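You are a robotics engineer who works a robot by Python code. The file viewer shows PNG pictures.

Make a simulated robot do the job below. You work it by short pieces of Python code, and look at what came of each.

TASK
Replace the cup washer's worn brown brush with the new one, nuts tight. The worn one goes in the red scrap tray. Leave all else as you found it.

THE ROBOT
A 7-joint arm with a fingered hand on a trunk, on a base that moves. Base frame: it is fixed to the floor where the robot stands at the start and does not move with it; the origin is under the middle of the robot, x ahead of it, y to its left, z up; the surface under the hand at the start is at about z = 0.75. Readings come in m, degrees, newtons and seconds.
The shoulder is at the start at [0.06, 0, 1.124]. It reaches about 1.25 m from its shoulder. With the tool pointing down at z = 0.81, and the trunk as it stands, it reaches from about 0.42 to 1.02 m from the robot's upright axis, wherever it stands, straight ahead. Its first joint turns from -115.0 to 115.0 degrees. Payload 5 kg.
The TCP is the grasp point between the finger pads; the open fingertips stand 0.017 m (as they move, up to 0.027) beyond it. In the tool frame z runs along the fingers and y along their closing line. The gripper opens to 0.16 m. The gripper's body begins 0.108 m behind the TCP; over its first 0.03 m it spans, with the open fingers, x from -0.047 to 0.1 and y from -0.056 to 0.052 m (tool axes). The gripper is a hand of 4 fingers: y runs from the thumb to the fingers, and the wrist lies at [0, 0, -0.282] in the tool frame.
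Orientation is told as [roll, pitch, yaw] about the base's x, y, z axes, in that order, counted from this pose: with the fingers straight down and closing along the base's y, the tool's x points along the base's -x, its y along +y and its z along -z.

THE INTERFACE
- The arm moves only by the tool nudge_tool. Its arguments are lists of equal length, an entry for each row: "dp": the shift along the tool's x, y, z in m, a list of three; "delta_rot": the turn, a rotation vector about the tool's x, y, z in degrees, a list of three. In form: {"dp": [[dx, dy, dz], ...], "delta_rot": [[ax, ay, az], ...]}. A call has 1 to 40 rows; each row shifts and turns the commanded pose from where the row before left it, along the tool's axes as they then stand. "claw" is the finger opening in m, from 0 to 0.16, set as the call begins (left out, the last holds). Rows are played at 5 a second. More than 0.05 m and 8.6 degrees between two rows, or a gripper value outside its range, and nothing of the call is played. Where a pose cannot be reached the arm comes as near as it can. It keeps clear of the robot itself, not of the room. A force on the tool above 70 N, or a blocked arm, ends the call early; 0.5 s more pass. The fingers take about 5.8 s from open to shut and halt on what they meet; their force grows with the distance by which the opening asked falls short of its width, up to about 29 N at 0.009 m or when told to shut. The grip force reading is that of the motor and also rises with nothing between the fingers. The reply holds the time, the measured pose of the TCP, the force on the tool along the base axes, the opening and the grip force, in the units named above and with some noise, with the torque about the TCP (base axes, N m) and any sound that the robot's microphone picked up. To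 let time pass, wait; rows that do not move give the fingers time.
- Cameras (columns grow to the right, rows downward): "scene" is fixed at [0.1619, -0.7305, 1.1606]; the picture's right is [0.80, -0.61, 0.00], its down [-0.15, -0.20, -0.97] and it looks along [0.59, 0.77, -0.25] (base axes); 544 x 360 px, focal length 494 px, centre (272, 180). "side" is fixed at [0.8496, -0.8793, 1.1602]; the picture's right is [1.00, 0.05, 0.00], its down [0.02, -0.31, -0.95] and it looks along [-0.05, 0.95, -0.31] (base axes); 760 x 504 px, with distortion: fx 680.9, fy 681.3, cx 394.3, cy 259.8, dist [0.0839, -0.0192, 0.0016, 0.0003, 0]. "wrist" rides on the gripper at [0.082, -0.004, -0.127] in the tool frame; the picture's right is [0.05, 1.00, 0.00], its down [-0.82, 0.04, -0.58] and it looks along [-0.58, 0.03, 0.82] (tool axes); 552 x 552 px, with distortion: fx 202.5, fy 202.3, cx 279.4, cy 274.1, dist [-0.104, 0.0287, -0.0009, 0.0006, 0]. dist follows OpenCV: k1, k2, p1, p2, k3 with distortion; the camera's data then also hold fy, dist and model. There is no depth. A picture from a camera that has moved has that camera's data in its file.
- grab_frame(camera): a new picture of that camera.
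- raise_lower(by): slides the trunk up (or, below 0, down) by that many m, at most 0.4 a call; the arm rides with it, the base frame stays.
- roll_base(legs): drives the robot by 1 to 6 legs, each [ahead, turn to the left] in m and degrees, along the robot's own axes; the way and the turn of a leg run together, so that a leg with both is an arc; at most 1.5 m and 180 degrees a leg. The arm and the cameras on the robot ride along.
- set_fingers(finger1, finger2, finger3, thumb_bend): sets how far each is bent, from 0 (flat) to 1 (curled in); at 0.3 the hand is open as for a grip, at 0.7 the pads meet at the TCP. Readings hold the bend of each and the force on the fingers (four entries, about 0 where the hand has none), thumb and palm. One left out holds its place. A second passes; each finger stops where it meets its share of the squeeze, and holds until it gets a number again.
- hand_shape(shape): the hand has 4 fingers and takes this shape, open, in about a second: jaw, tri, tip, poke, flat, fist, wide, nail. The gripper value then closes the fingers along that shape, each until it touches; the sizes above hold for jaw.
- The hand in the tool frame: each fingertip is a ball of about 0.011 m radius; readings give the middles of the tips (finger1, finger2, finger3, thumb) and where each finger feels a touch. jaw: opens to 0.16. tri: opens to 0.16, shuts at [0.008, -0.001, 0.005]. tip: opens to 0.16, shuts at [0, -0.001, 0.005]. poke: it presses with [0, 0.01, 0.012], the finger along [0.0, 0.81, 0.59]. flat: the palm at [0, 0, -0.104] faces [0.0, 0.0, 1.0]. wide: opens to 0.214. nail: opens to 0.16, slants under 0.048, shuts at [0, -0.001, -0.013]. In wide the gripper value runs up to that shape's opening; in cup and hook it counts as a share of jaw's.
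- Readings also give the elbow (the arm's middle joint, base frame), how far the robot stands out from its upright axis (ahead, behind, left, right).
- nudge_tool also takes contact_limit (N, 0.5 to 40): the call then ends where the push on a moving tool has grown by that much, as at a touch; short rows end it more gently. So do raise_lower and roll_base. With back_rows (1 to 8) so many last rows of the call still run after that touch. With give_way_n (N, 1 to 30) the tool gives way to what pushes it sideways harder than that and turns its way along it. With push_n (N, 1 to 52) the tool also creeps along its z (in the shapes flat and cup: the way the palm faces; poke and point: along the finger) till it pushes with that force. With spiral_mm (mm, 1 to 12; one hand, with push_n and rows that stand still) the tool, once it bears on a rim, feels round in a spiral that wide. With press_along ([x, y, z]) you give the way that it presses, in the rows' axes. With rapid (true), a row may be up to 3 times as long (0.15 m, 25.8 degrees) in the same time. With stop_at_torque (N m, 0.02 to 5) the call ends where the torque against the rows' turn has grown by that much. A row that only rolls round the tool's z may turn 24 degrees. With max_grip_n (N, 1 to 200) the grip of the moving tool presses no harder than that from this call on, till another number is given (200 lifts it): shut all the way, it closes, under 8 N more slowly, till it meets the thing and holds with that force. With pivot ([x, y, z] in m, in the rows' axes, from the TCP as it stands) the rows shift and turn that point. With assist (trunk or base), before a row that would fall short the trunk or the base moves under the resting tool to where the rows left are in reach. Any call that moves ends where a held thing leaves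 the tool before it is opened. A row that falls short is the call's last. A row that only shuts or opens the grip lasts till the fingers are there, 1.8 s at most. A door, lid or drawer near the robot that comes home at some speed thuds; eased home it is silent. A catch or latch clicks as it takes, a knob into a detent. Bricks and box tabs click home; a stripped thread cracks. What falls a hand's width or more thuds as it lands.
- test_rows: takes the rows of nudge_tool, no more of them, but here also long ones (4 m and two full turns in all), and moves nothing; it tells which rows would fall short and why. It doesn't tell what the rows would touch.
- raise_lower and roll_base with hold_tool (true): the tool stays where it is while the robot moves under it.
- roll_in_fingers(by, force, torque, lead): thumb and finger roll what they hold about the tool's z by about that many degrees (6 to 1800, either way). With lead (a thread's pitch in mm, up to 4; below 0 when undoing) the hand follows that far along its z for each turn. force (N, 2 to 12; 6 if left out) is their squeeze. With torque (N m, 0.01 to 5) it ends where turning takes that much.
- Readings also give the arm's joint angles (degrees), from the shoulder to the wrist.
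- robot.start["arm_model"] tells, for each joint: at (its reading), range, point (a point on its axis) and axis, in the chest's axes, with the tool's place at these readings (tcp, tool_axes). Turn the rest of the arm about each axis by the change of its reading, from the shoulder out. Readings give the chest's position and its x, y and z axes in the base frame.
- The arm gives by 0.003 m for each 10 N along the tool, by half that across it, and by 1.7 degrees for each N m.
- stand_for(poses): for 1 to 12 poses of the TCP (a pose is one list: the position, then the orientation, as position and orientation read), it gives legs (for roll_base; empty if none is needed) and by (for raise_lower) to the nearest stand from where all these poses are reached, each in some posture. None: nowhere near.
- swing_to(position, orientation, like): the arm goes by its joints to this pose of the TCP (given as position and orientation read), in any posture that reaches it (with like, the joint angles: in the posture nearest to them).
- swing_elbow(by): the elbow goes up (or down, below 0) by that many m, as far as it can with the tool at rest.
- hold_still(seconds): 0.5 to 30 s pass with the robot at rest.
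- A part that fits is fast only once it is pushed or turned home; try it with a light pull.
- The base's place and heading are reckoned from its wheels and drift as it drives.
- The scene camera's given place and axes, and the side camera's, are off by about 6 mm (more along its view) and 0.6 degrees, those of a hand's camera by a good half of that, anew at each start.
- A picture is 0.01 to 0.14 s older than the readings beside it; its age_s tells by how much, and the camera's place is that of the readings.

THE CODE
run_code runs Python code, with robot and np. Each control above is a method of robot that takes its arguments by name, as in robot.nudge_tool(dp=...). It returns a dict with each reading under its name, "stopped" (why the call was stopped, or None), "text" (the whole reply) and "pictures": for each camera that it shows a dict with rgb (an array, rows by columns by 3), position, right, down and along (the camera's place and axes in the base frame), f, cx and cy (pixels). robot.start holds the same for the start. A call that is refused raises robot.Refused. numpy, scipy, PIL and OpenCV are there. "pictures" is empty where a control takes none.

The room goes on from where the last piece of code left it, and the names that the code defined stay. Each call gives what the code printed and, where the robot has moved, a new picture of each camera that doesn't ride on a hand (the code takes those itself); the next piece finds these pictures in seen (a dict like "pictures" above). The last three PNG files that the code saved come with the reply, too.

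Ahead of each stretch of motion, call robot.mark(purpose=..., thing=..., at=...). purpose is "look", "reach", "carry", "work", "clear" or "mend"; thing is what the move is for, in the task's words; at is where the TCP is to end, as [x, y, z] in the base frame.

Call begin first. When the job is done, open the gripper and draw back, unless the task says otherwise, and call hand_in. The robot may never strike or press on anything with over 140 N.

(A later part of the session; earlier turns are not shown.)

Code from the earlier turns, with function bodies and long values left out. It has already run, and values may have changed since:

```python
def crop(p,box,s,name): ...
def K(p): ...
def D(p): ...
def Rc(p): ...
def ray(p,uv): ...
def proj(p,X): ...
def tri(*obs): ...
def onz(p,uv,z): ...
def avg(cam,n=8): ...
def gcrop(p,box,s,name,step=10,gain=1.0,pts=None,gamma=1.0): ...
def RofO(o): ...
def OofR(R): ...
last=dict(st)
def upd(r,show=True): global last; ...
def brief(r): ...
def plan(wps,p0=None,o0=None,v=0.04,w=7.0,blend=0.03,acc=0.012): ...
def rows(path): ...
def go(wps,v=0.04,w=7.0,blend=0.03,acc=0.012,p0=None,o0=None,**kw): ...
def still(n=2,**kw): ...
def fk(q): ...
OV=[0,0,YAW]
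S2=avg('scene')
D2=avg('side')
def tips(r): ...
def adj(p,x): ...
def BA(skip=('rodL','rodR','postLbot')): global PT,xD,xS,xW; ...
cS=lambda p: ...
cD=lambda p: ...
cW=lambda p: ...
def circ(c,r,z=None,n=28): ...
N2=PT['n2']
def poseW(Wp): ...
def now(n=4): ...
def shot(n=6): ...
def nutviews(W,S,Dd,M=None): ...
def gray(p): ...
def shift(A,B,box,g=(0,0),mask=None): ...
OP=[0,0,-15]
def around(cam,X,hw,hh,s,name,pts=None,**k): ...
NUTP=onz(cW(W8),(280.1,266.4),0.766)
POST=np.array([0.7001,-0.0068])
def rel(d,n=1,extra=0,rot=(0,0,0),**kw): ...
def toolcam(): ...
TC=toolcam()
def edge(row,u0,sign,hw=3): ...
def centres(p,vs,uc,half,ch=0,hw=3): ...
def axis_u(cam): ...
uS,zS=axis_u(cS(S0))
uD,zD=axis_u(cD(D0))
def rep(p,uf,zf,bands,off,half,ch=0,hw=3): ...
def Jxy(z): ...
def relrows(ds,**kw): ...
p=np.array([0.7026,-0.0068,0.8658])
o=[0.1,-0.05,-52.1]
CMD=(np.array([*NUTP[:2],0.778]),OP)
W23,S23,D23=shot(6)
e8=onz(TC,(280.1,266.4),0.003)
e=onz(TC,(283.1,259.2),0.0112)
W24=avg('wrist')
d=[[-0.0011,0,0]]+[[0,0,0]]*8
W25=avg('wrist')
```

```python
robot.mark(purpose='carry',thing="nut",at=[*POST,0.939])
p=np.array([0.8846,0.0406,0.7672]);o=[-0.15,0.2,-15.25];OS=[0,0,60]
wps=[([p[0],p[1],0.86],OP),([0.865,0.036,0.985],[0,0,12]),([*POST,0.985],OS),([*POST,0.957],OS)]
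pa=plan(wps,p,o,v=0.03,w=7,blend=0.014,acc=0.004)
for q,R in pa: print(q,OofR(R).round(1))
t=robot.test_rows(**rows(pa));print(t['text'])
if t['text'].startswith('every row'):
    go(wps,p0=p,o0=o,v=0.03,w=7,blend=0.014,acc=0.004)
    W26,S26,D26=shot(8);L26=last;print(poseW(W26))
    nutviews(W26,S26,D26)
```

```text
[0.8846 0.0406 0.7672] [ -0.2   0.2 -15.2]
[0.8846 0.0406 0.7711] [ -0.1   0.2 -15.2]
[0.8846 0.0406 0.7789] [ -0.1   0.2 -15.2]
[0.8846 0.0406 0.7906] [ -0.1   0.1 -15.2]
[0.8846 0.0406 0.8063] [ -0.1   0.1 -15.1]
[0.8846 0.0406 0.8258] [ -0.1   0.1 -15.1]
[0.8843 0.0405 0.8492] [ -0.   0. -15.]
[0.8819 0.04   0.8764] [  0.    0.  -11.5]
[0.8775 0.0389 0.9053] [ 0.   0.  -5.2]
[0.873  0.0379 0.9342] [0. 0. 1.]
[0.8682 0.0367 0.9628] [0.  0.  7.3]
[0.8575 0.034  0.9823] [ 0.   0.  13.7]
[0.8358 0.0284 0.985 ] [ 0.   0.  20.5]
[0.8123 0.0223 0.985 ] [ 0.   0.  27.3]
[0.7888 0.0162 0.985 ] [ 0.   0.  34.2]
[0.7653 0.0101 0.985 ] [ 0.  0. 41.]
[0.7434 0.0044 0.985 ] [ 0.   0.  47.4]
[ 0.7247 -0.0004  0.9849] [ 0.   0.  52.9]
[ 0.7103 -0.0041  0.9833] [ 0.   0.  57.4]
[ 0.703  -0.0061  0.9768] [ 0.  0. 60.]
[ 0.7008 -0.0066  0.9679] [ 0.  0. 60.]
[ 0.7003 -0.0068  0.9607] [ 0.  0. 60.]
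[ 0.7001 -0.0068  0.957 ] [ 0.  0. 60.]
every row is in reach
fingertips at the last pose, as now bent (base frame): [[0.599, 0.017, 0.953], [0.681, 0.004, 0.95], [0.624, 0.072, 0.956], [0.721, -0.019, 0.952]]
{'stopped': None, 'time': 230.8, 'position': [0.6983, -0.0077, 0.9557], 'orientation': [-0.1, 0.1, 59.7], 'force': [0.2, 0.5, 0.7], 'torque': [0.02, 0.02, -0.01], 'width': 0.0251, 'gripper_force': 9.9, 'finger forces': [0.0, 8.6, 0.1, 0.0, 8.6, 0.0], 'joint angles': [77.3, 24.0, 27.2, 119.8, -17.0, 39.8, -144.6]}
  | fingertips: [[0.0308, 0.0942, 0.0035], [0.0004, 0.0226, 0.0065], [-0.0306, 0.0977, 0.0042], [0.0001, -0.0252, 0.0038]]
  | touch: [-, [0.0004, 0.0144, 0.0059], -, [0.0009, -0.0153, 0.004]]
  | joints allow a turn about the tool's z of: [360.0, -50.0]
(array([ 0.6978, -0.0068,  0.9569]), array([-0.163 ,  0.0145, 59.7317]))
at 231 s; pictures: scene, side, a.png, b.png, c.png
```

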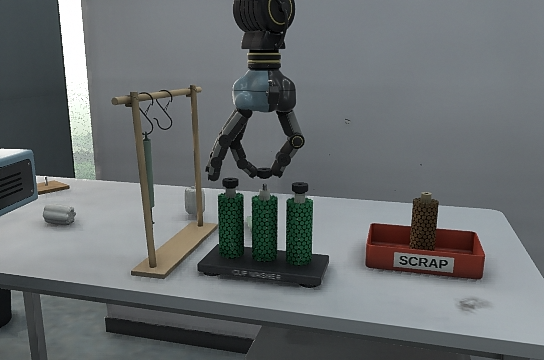

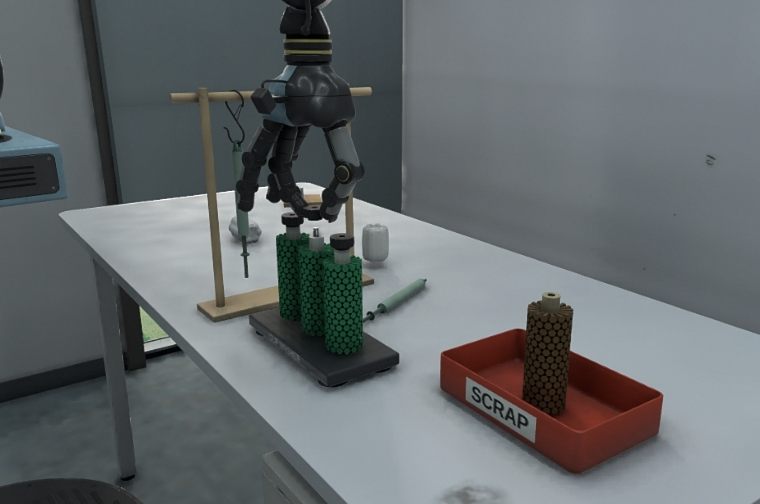

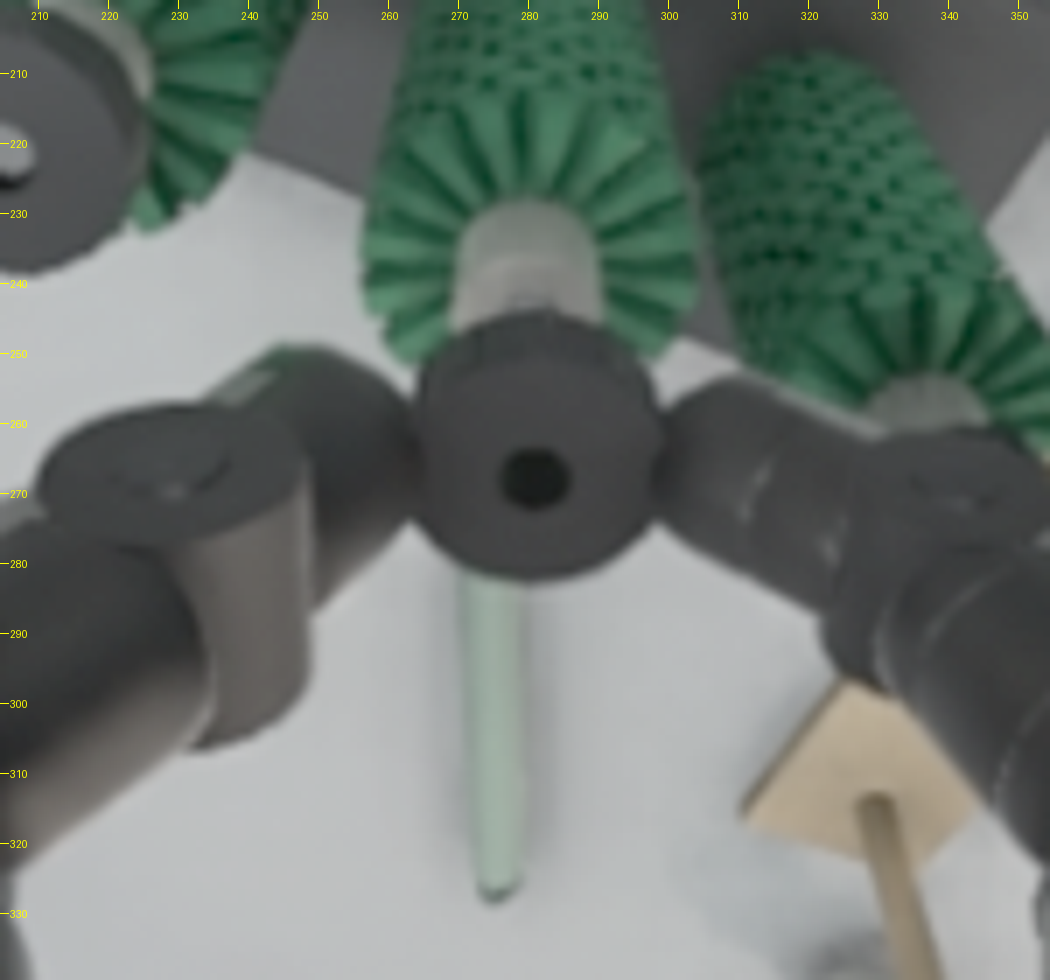

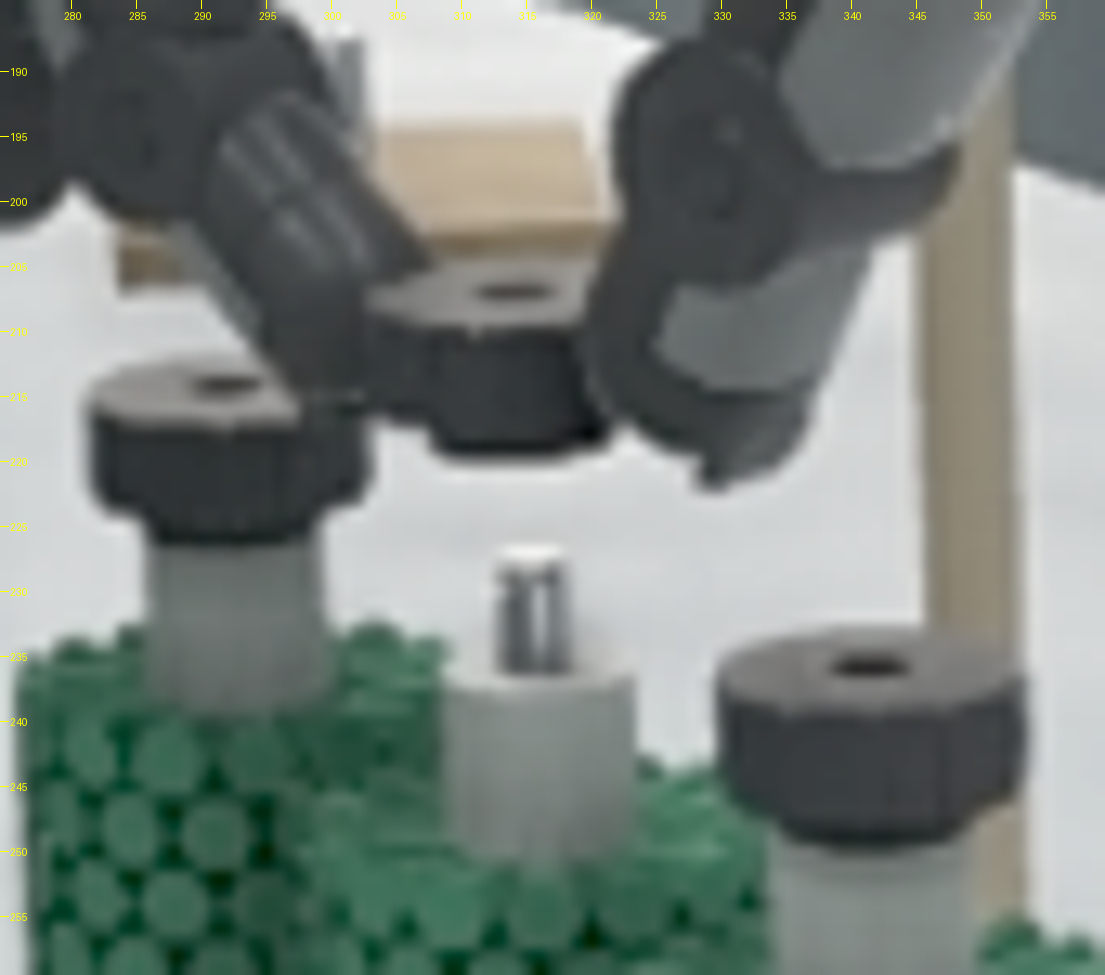

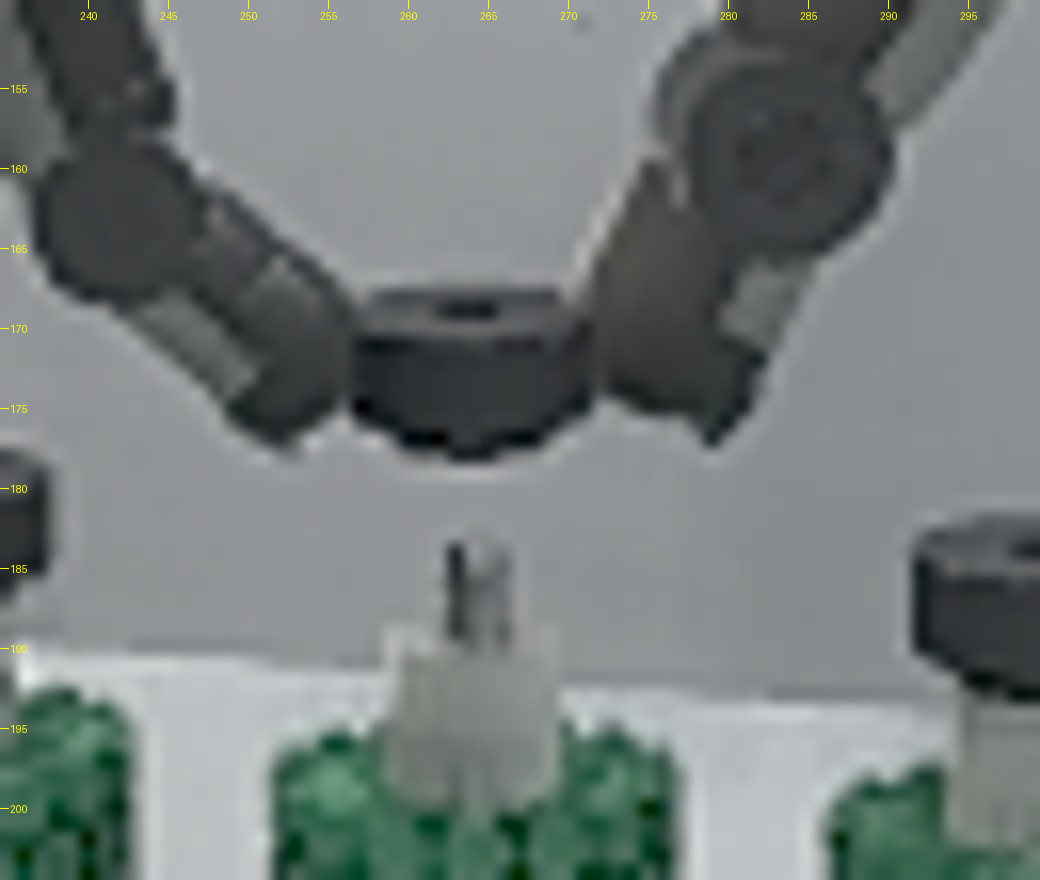

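```python
def hole(p,u,v,hw=4,hh=1):
    a=gray(p);u0=int(round(u));v0=int(round(v));s=a[v0-hh:v0+hh+1,u0-hw:u0+hw+1]
    bg=(s[:,:1]+s[:,-1:])/2; w_=np.clip(bg-s-4,0,None); yy,xx=np.mgrid[v0-hh:v0+hh+1,u0-hw:u0+hw+1]
    return np.array([(w_*xx).sum(),(w_*yy).sum()])/w_.sum()
for nm,S_,D_,a,b in(('orig',S2,D2,(264.3,180.9),(315.2,224.3)),('now',S26,D26,(263.7,168.8),(314,207))):
    hs=hole(S_,*a,hw=4);hd=hole(D_,*b,hw=5)
    du=np.array([hs[0]-uS(hs[1]),hd[0]-uD(hd[1])]);print(nm,hs,hd,du,np.linalg.inv(Jxy(.95))@du,zS(hs[1]),zD(hd[1]))
print(centres(S26,[176,177],lambda v:264,5,1,2),uS(176.5));print(centres(D26,[218,219],lambda v:314.5,6.5,1,2),uD(218.5))
```

```text
orig [264.1435 181.0439] [315.2542 224.5171] [0.0163 0.0659] [0.0792 0.055 ] 0.931164584535518 0.9306166986721802
now [263.8076 169.0085] [314.0244 206.8594] [-0.3104 -0.4988] [-0.6729  0.0667] 0.9542607015893311 0.9547340046514124
[[176.     263.6072  13.7274]
 [177.     263.9274  10.0252]] 264.12372073298155
[[218.     314.4954  14.2226]
 [219.     314.5081  13.9128]] 314.96254863969244
at 231 s; pictures: none, as the robot has not moved
```

```python
relrows([[0.0006,0,-0.003],[0,0,-0.003],[0,0,-0.002]])
def nutoff(z):
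    W_,S_,D_=shot(8);a=proj(cS(S_),[*POST,z])[0];b=proj(cD(D_),[*POST,z])[0]
    def fine(p,a,hw):
        g=gray(p);u0=int(round(a[0]));best=None
        for v in range(int(a[1])-1,int(a[1])+3):
            c=min(g[v,u0-hw],g[v,u0+hw])-g[v,u0-1:u0+2].mean()
            if best is None or c>best[0]:best=(c,v)
        h=hole(p,u0,best[1],hw);return hole(p,h[0],best[1],hw)
    hs=fine(S_,a,4);hd=fine(D_,b,5)
    du=np.array([hs[0]-uS(hs[1])-.02,hd[0]-uD(hd[1])-.07]);print(hs,hd,du,'off mm',np.linalg.inv(Jxy(.95))@du,'z',zS(hs[1]),zD(hd[1]),poseW(W_))
    nutviews(W_,S_,D_);return W_,S_,D_
W27,S27,D27=nutoff(0.9465)
```

```text
{'stopped': None, 'time': 231.6, 'position': [0.7005, -0.0068, 0.949], 'orientation': [-0.1, 0.1, 59.7], 'force': [1.1, 0.5, 0.2], 'torque': [-0.01, 0.02, 0.01], 'width': 0.0251, 'gripper_force': 10.0, 'finger forces': [0.0, 8.6, 0.1, 0.1, 8.5, 0.1], 'joint angles': [76.9, 24.7, 26.8, 119.8, -17.5, 39.1, -144.1]}
  | fingertips: [[0.0308, 0.0942, 0.0035], [0.0004, 0.0226, 0.0065], [-0.0306, 0.0977, 0.0042], [0.0001, -0.0252, 0.0038]]
  | touch: [-, [0.0, 0.0143, 0.0066], -, [0.0003, -0.0146, 0.0034]]
  | joints allow a turn about the tool's z of: [360.0, -60.0]
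[264.6399 172.    ] [315.6565 211.4164] [0.4996 0.8909] off mm [1.1804 0.0224] z 0.9485465897748332 0.9485488664217757 (array([ 0.7002, -0.0067,  0.9489]), array([-0.1486,  0.0332, 59.7746]))
at 232 s; pictures: scene, side, a.png, b.png, c.png
```

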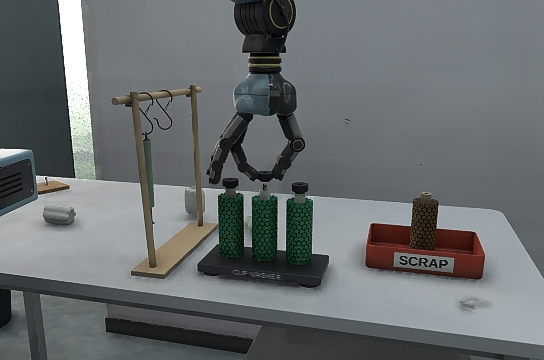

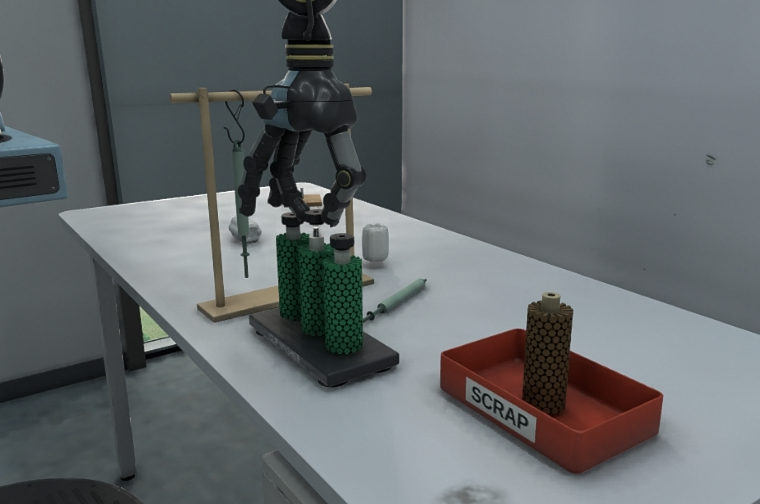

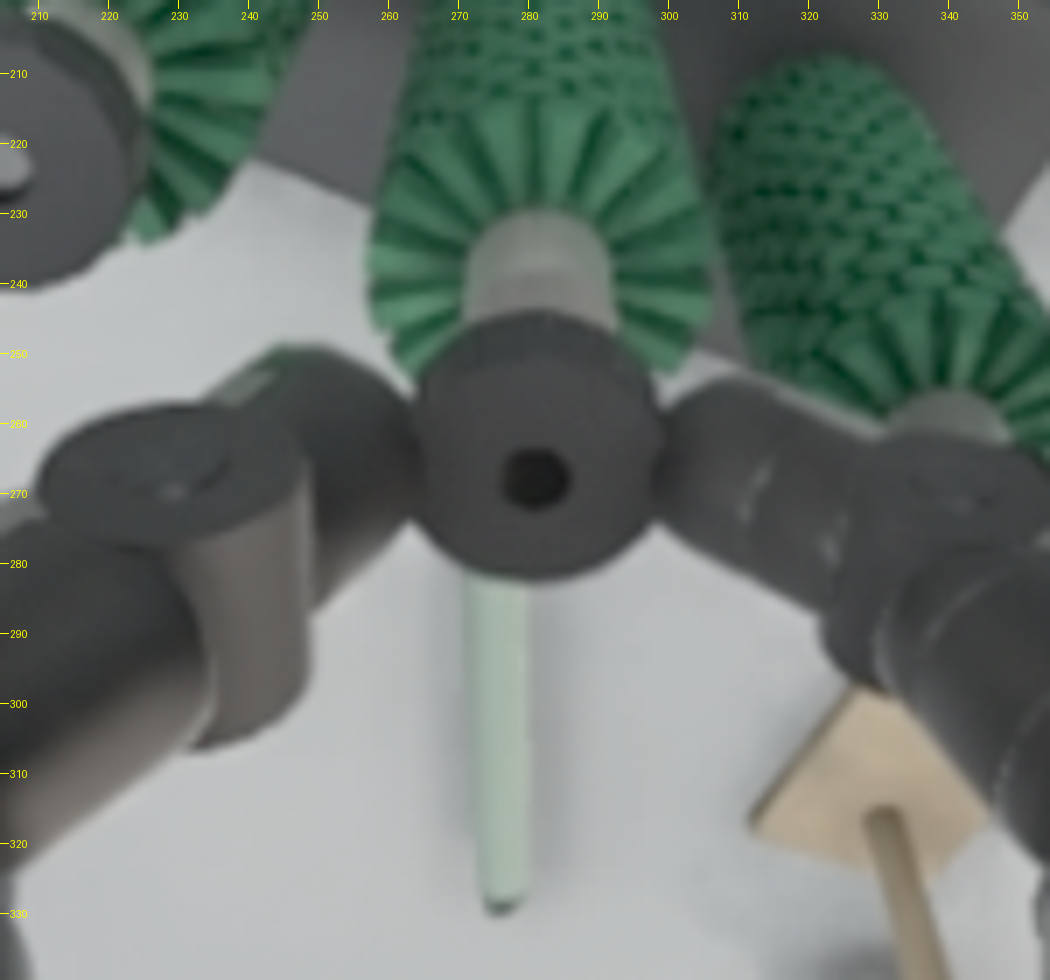

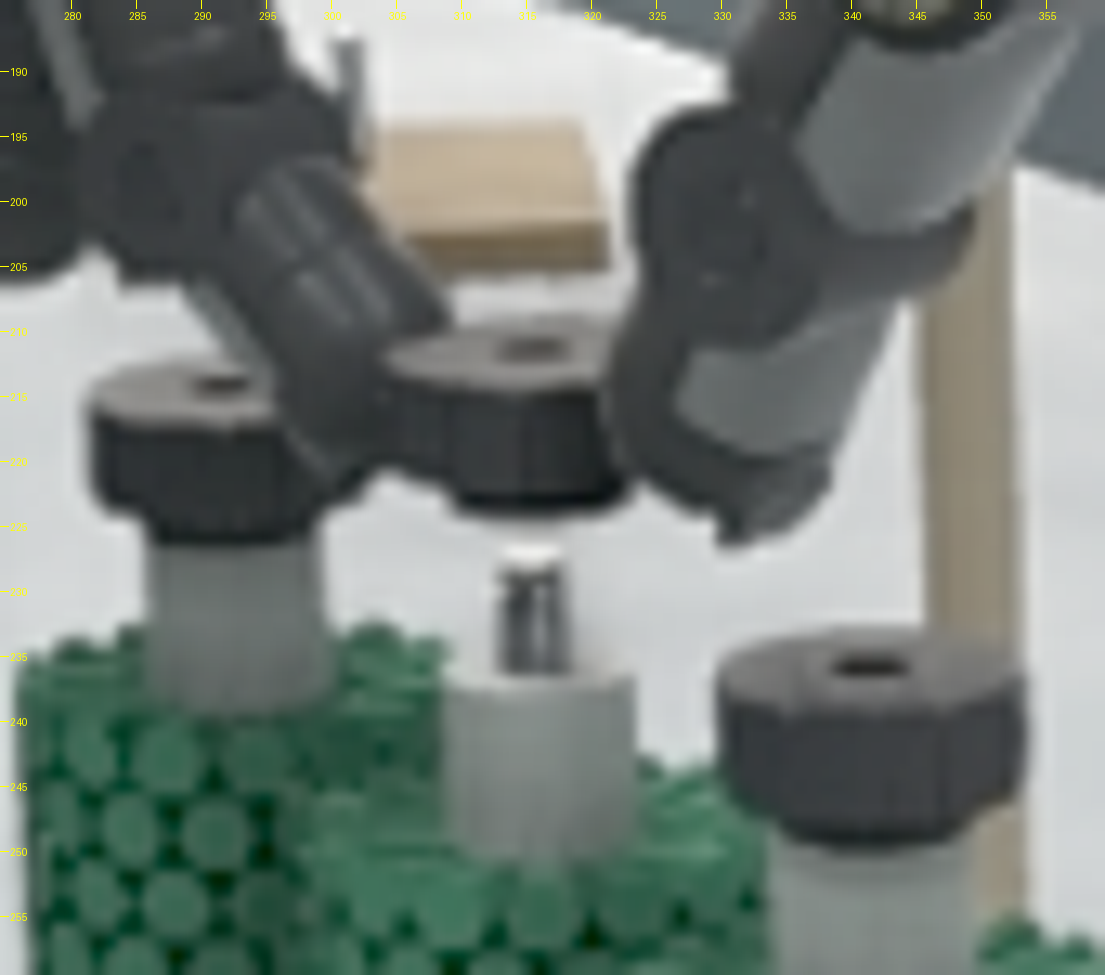

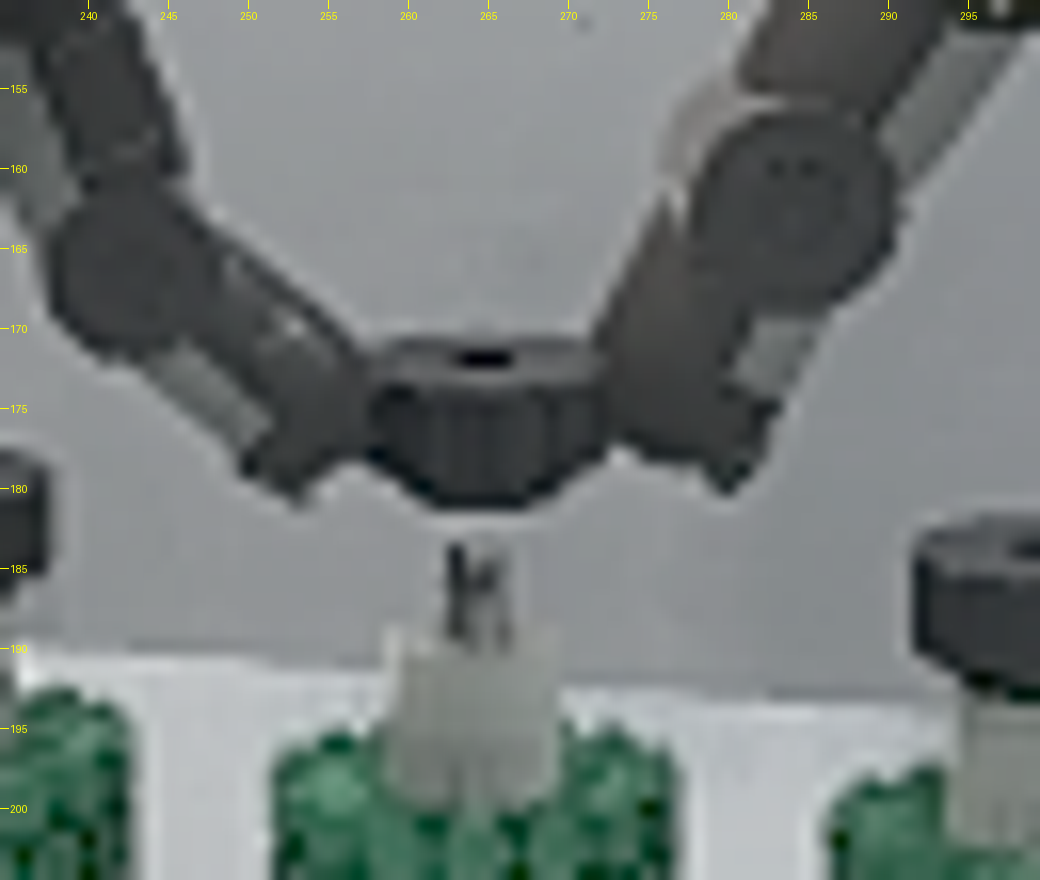

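```python
relrows([[-0.0009,0,-0.001]]+[[0,0,-0.001]]*14,contact_limit=2.5)
W28,S28,D28=nutoff(last['position'][2]-0.001)
```

```text
{'stopped': "stopped in row 12: the force on the tool changed by as much as was asked; the commanded pose now lies on the row's line, as far along as the tool got", 'time': 234.5, 'position': [0.6981, -0.0067, 0.9374], 'orientation': [-0.1, 0.1, 59.7], 'force': [1.7, -2.1, -1.5], 'torque': [0.01, -0.02, 0.01], 'width': 0.0251, 'gripper_force': 10.3, 'finger forces': [0.0, 7.6, 0.0, 0.0, 9.9, 0.1], 'joint angles': [76.3, 25.7, 26.2, 120.3, -18.3, 37.7, -143.4]}
  | fingertips: [[0.0308, 0.0942, 0.0035], [0.0004, 0.0226, 0.0065], [-0.0306, 0.0977, 0.0042], [0.0001, -0.0252, 0.0038]]
  | touch: [-, [0.0, 0.014, 0.0066], -, [-0.0003, -0.0144, 0.0044]]
  | joints allow a turn about the tool's z of: [360.0, -60.0]
  | stopped in row 12: the force on the tool changed by as much as was asked; the commanded pose now lies on the row's line, as far along as the tool got
[264.7228 177.0019] [315.1707 220.8281] [0.5787 0.0507] off mm [ 0.2818 -1.4206] z 0.9389513425008742 0.9356875741980353 (array([ 0.6985, -0.0055,  0.9372]), array([-0.127 ,  0.0216, 59.7367]))
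at 235 s; pictures: scene, side, a.png, b.png, c.png
```

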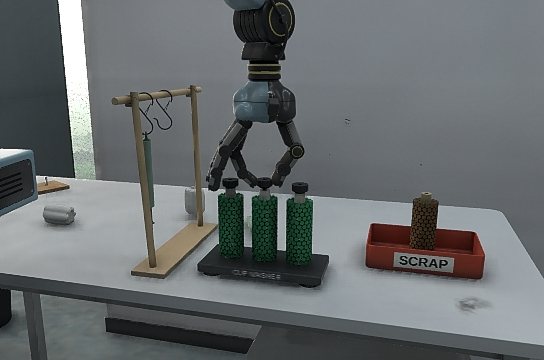

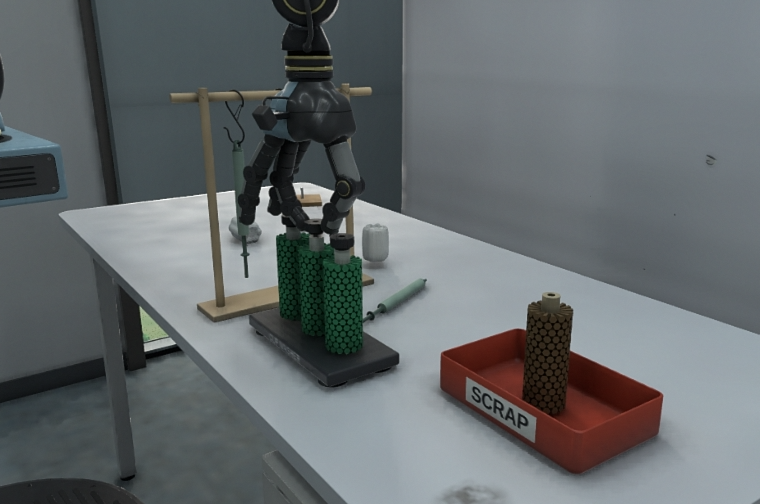

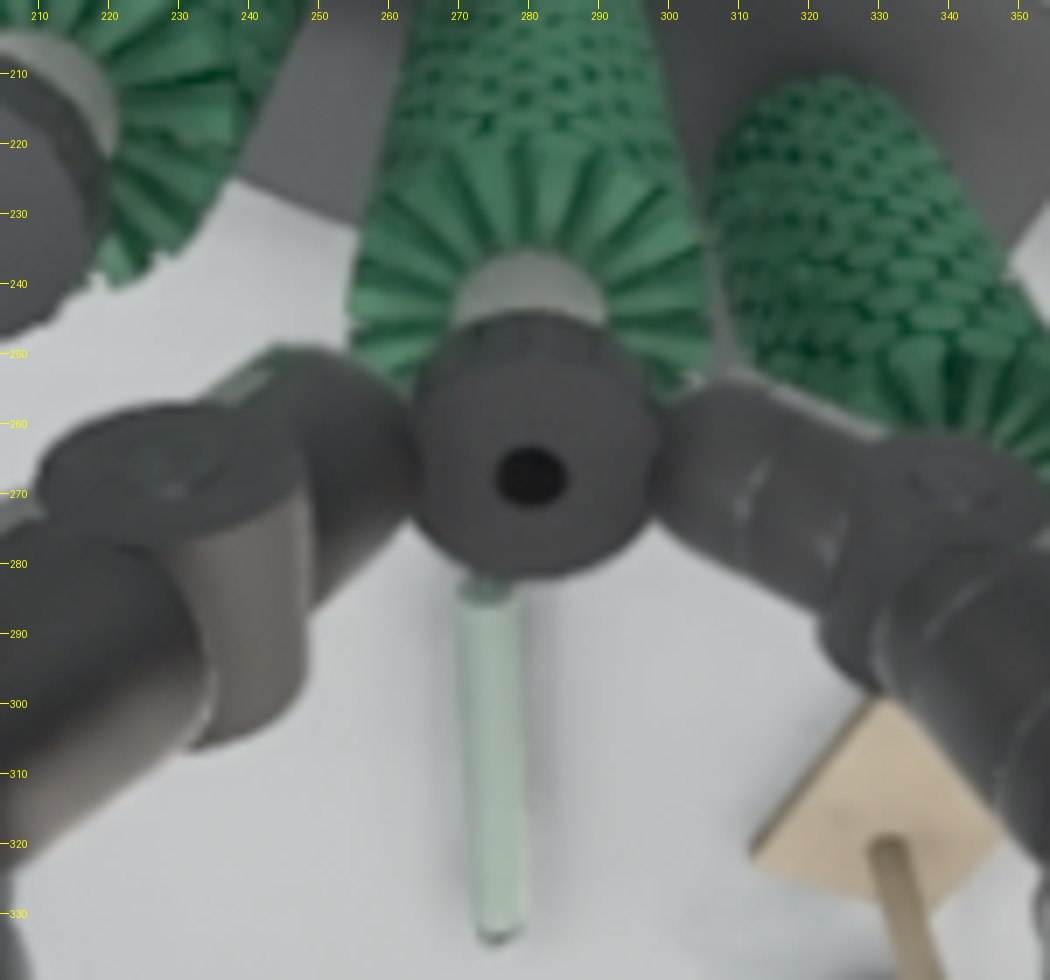

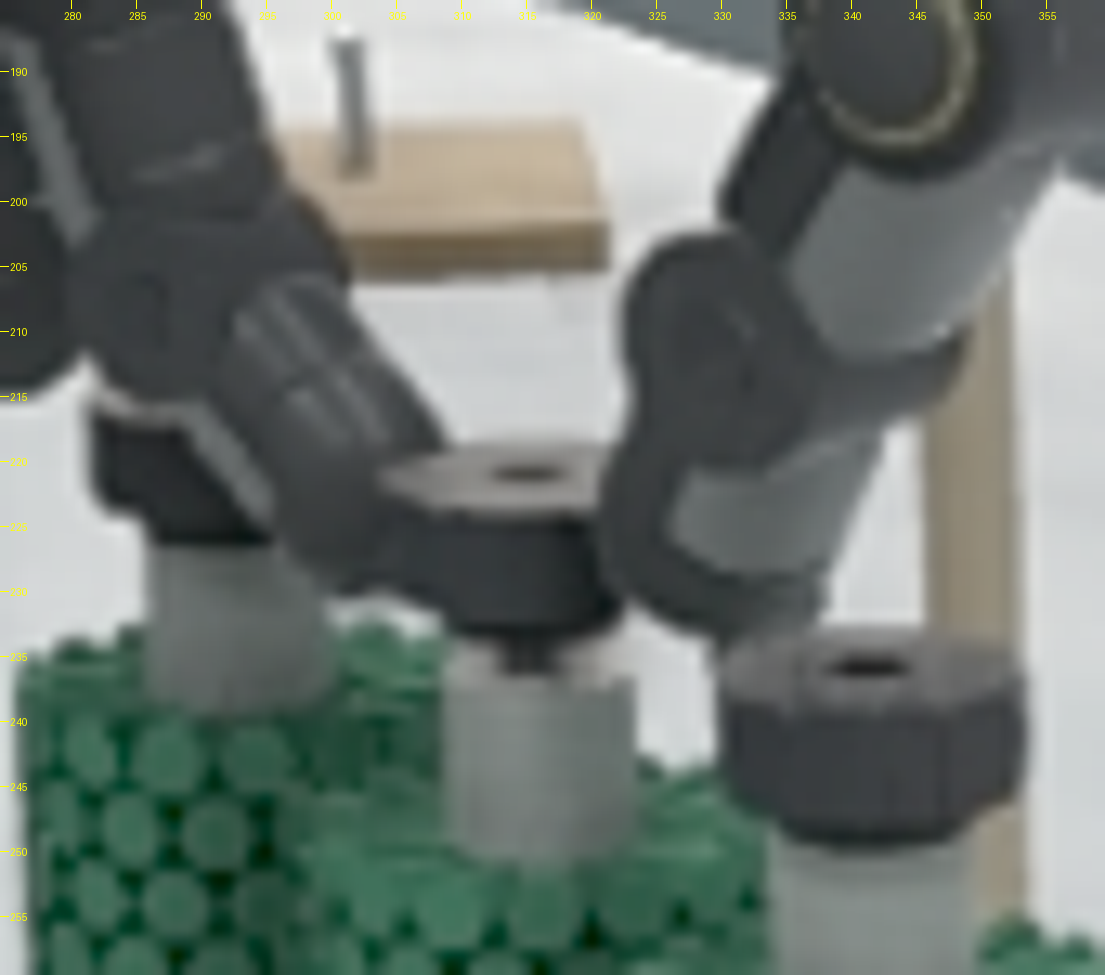

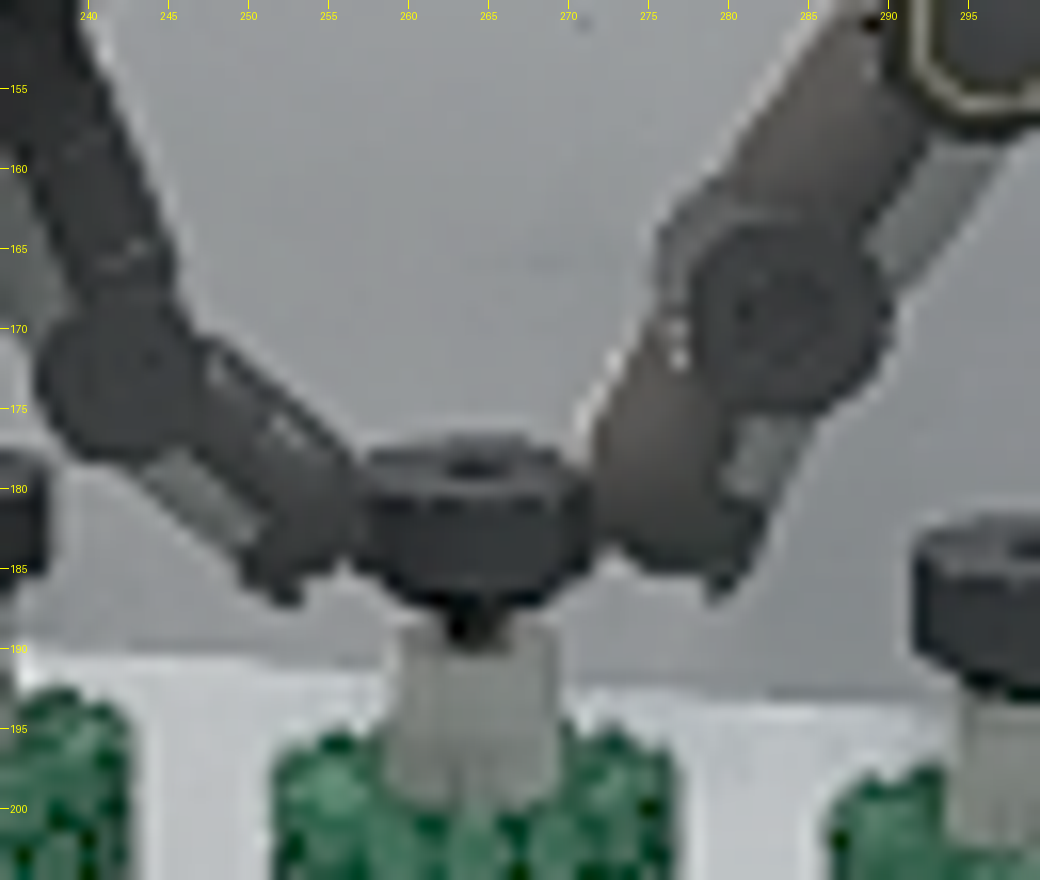

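```python
robot.mark(purpose='work',thing="nut",at=[*POST,0.931])
R=RofO([0,0,60])
rots=[8,14]+[20]*13+[12]
d=[(R.T@np.array([0.0004,-0.0005,0])).tolist()]+[[0,0,0]]*(len(rots)-1)
print(robot.test_rows(dp=d,delta_rot=[[0,0,a] for a in rots])['text'])
brief(robot.nudge_tool(dp=d,delta_rot=[[0,0,a] for a in rots],push_n=2,stop_at_torque=0.15,pivot=[-0.0006,0,0]))
def nutz(Dp,g):
    s,e=shift(D2,Dp,(310,220,321,228),(0,g)); return round(-s[1]/0.7264,2),s,e
W29,S29,D29=shot();nutviews(W29,S29,D29);print(poseW(W29),'above seat mm',nutz(D29,-2.8))
```

```text
every row is in reach
fingertips at the last pose, as now bent (base frame): [[0.642, -0.087, 0.934], [0.682, -0.02, 0.932], [0.603, -0.041, 0.934], [0.72, 0.008, 0.934]]
{'stopped': None, 'time': 239.9, 'position': [0.7002, -0.0081, 0.9351], 'orientation': [-0.1, 0.2, 125.7], 'force': [-0.2, 0.6, 1.0], 'torque': [0.0, 0.05, 0.05], 'width': 0.0266, 'gripper_force': 10.1, 'finger forces': [0.0, 9.4, 0.0, 0.0, 9.3, 0.0], 'joint angles': [16.5, 31.5, -46.4, 120.3, 34.4, 42.0, 103.2]}
  | fingertips: [[0.0308, 0.0942, 0.0035], [0.0004, 0.0226, 0.0065], [-0.0306, 0.0977, 0.0042], [-0.0005, -0.0246, 0.004]]
  | touch: [-, [0.0, 0.0142, 0.0063], -, [0.0004, -0.0137, 0.0031]]
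  | joints allow a turn about the tool's z of: [100.0, -350.0]
(array([ 0.6983, -0.0074,  0.9359]), array([ -0.1011,   0.152 , 125.6038])) above seat mm (np.float64(4.05), array([ 0.0573, -2.9453]), 4.34)
at 240 s; pictures: scene, side, a.png, b.png, c.png
```

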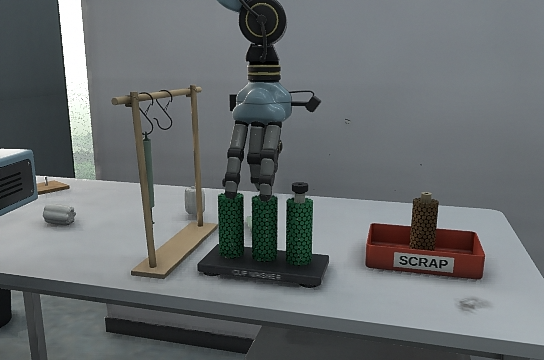

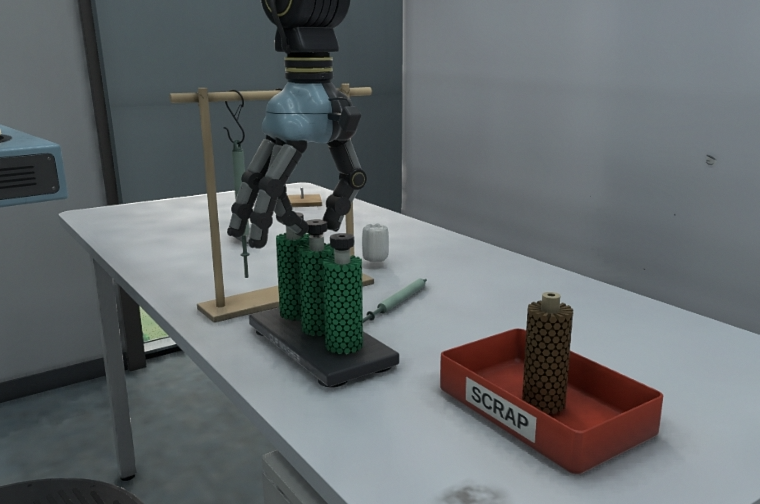

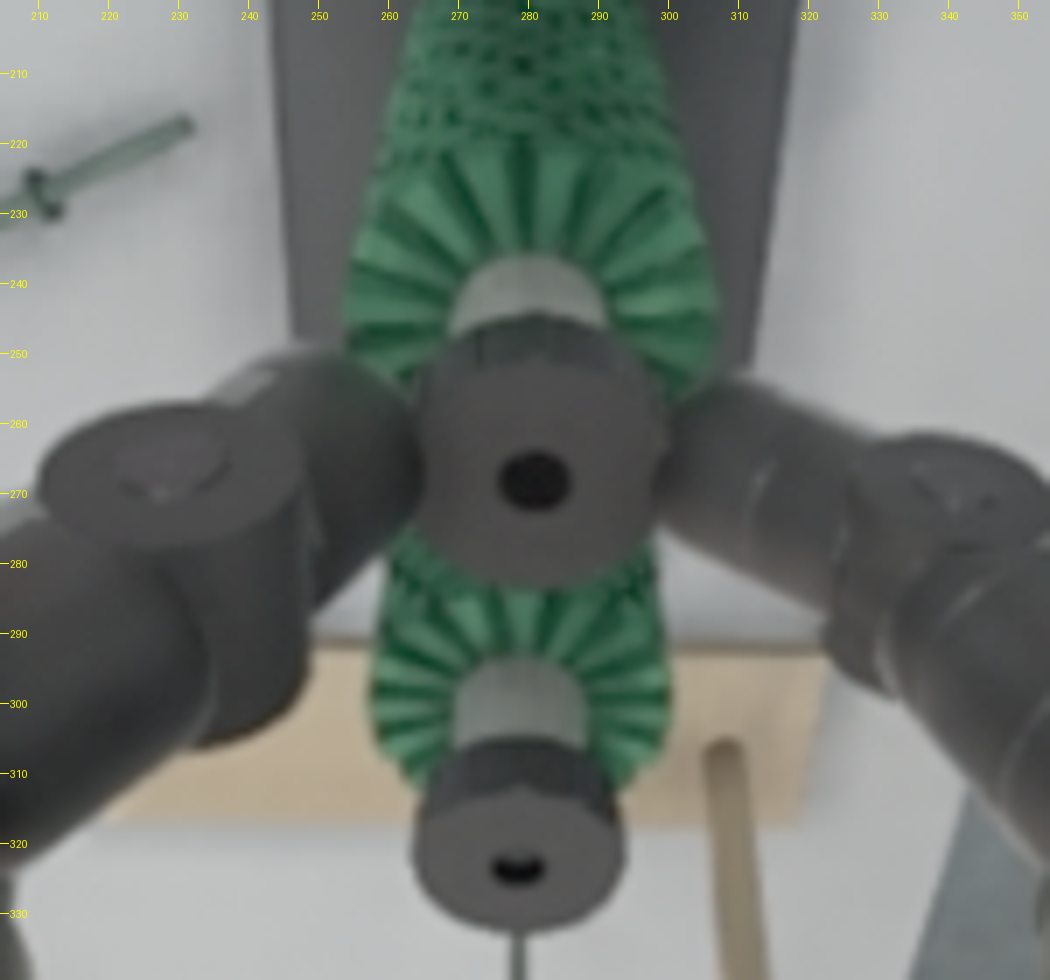

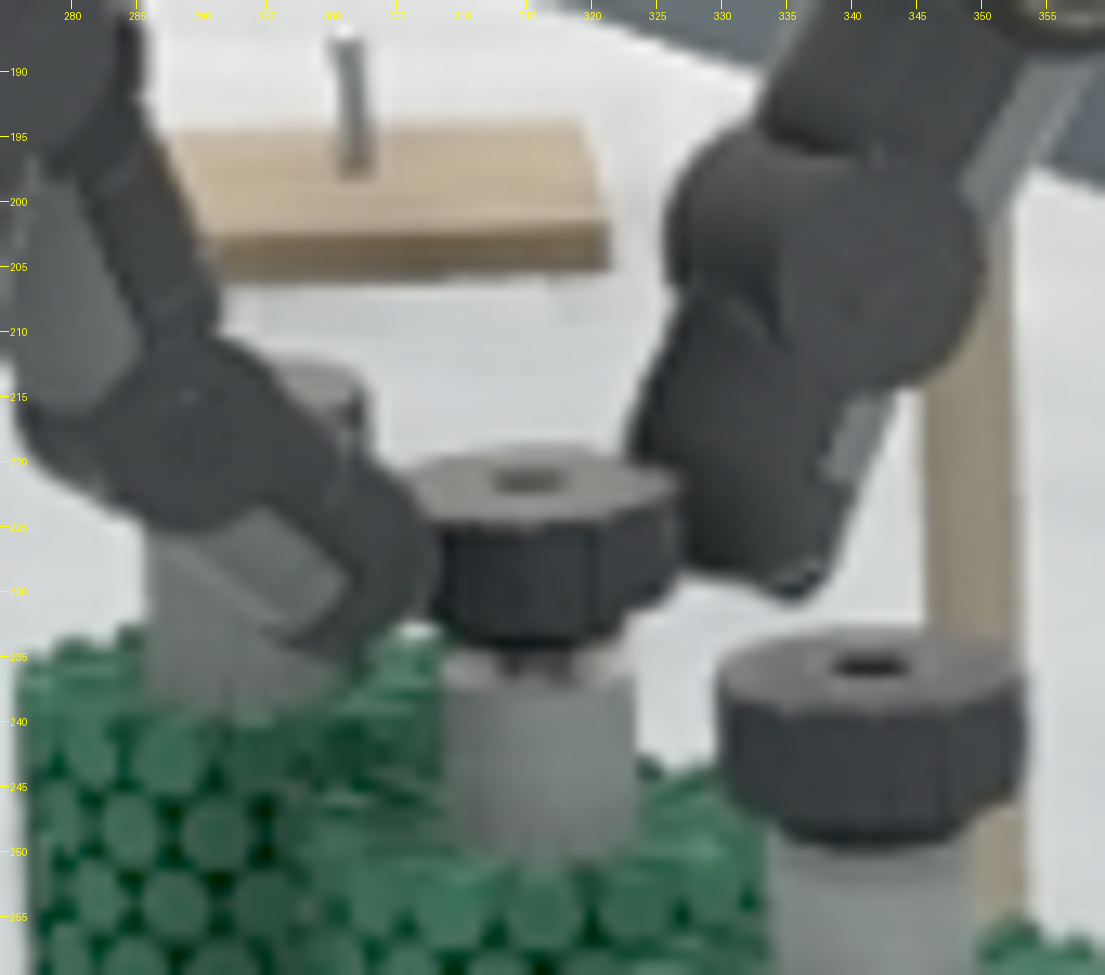

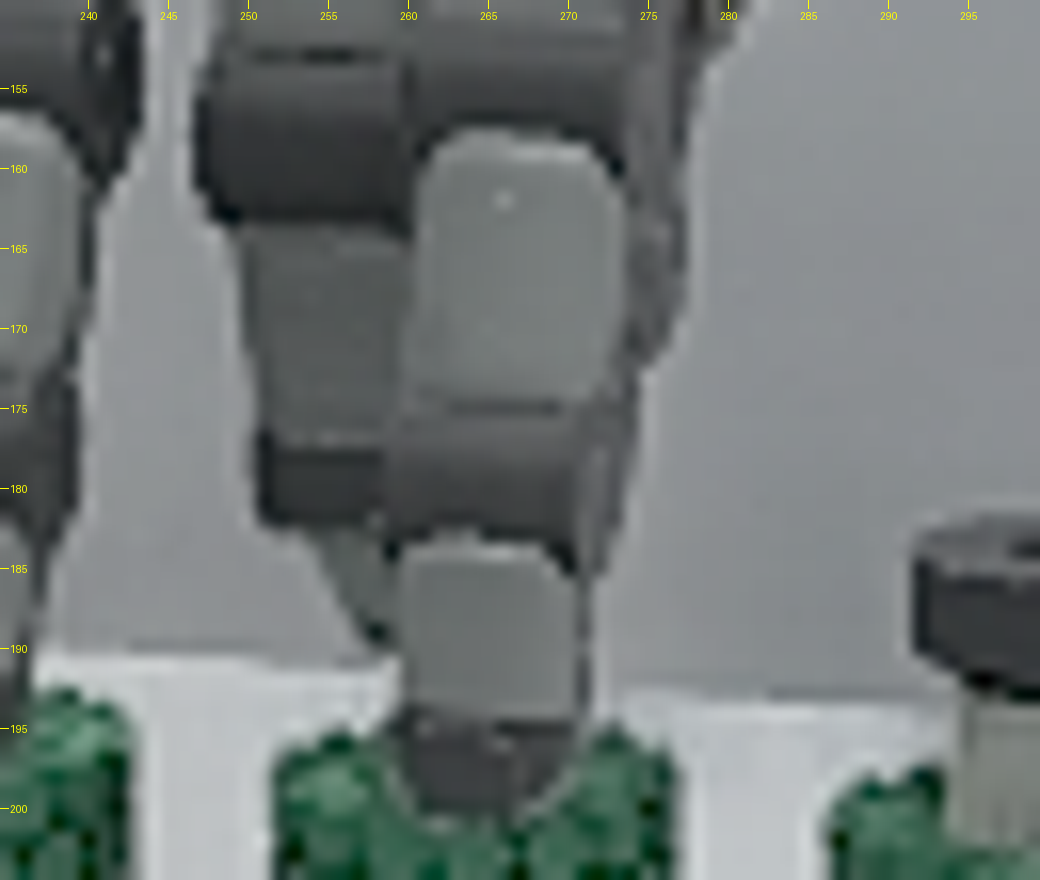

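```python
def prof(total,mx=23.5):
    n=int(np.ceil(abs(total)/mx))+1; w_=np.ones(n);w_[0]=w_[-1]=.5; return w_/w_.sum()*total
def windback(a,dz=0.0,dxy=(0,0)):
    r_=upd(robot.nudge_tool(dp=[[0,0,0]],delta_rot=[[0,0,0]],claw=0.038),False)
    assert max(r_['finger forces'])<1.0,r_['text']
    pr=prof(-a); R=RofO([0,0,last['orientation'][2]]); d=[[0,0,dz/len(pr)] for x in pr]; d[0]=(np.array(d[0])+R.T@np.array([*dxy,0])).tolist()
    return brief(robot.nudge_tool(dp=d,delta_rot=[[0,0,x] for x in pr]))
def pinch(f=10,n=2):
    return still(n,claw=0.016,max_grip_n=f)
def turn(a,tq=0.15,mx=23.5):
    pr=prof(a,mx)
    return brief(robot.nudge_tool(dp=[[0,0,0.00125*x/360] for x in pr],delta_rot=[[0,0,x] for x in pr],stop_at_torque=tq))
windback(300,0.001,(0.0003,0.0005))
W30=avg('wrist');print(poseW(W30))
pinch()
if min(last['finger forces'][1],last['finger forces'][4])>4: turn(320)
W31,S31,D31=shot();nutviews(W31,S31,D31);print(poseW(W31),'above seat mm',nutz(D31,-2.1))
gcrop(W30,(205,200,355,340),7,'c.png',gamma=0.6,pts=proj(TC,circ([0,0,0.0],.015)))
```

```text
{'stopped': None, 'time': 244.9, 'position': [0.6998, -0.0049, 0.9336], 'orientation': [-0.2, 0.2, 66.3], 'force': [0.7, -0.4, 0.2], 'torque': [0.0, -0.02, 0.02], 'width': 0.0388, 'gripper_force': 0.1, 'finger forces': [0.1, 0.1, 0.0, 0.0, 0.0, 0.1], 'joint angles': [76.2, 26.2, 26.3, 120.2, -19.1, 37.5, -149.0]}
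  | fingertips: [[0.0304, 0.1241, -0.0145], [0.0005, 0.0293, 0.0058], [-0.03, 0.1219, -0.0121], [-0.0004, -0.0319, 0.0036]]
  | joints allow a turn about the tool's z of: [360.0, -50.0]
(array([ 0.7015, -0.0054,  0.9335]), array([-0.1452,  0.2253, 66.1844]))
{'stopped': None, 'time': 246.5, 'position': [0.7003, -0.006, 0.9334], 'orientation': [-0.1, 0.3, 65.8], 'force': [-0.5, -0.8, -1.0], 'torque': [0.01, 0.02, -0.03], 'width': 0.0277, 'gripper_force': 10.1, 'finger forces': [0.0, 7.7, 0.0, 0.0, 7.3, 0.0], 'joint angles': [76.1, 26.2, 26.1, 120.2, -19.0, 37.5, -148.7]}
  | mean force: [-0.23, 0.17, -0.06]
  | fingertips: [[0.0304, 0.1037, -0.0007], [-0.0007, 0.0228, 0.0052], [-0.0292, 0.1034, -0.0008], [0.0005, -0.0252, 0.0027]]
  | touch: [-, [0.0012, 0.0154, 0.007], -, [-0.0009, -0.015, 0.0029]]
  | joints allow a turn about the tool's z of: [360.0, -50.0]
{'stopped': None, 'time': 250.2, 'position': [0.699, -0.006, 0.932], 'orientation': [0.0, 0.1, 105.8], 'force': [-0.7, -0.7, 0.0], 'torque': [0.0, 0.06, 0.0], 'width': 0.0268, 'gripper_force': 10.2, 'finger forces': [0.1, 8.4, 0.1, 0.1, 7.3, 0.0], 'joint angles': [13.2, 34.1, -51.1, 120.2, 39.1, 43.8, 119.1]}
  | fingertips: [[0.0305, 0.0948, 0.0038], [-0.0007, 0.0228, 0.0052], [-0.0297, 0.0995, 0.003], [0.0005, -0.0252, 0.0027]]
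  | touch: [-, [0.0015, 0.0146, 0.0064], -, [-0.0015, -0.0142, 0.0034]]
  | joints allow a turn about the tool's z of: [80.0, -360.0]
(array([ 0.6992, -0.0063,  0.9316]), array([ -0.0294,   0.0728, 105.7086])) above seat mm (np.float64(2.92), array([ 0.0059, -2.1209]), 3.66)
at 250 s; pictures: scene, side, a.png, b.png, c.png
```

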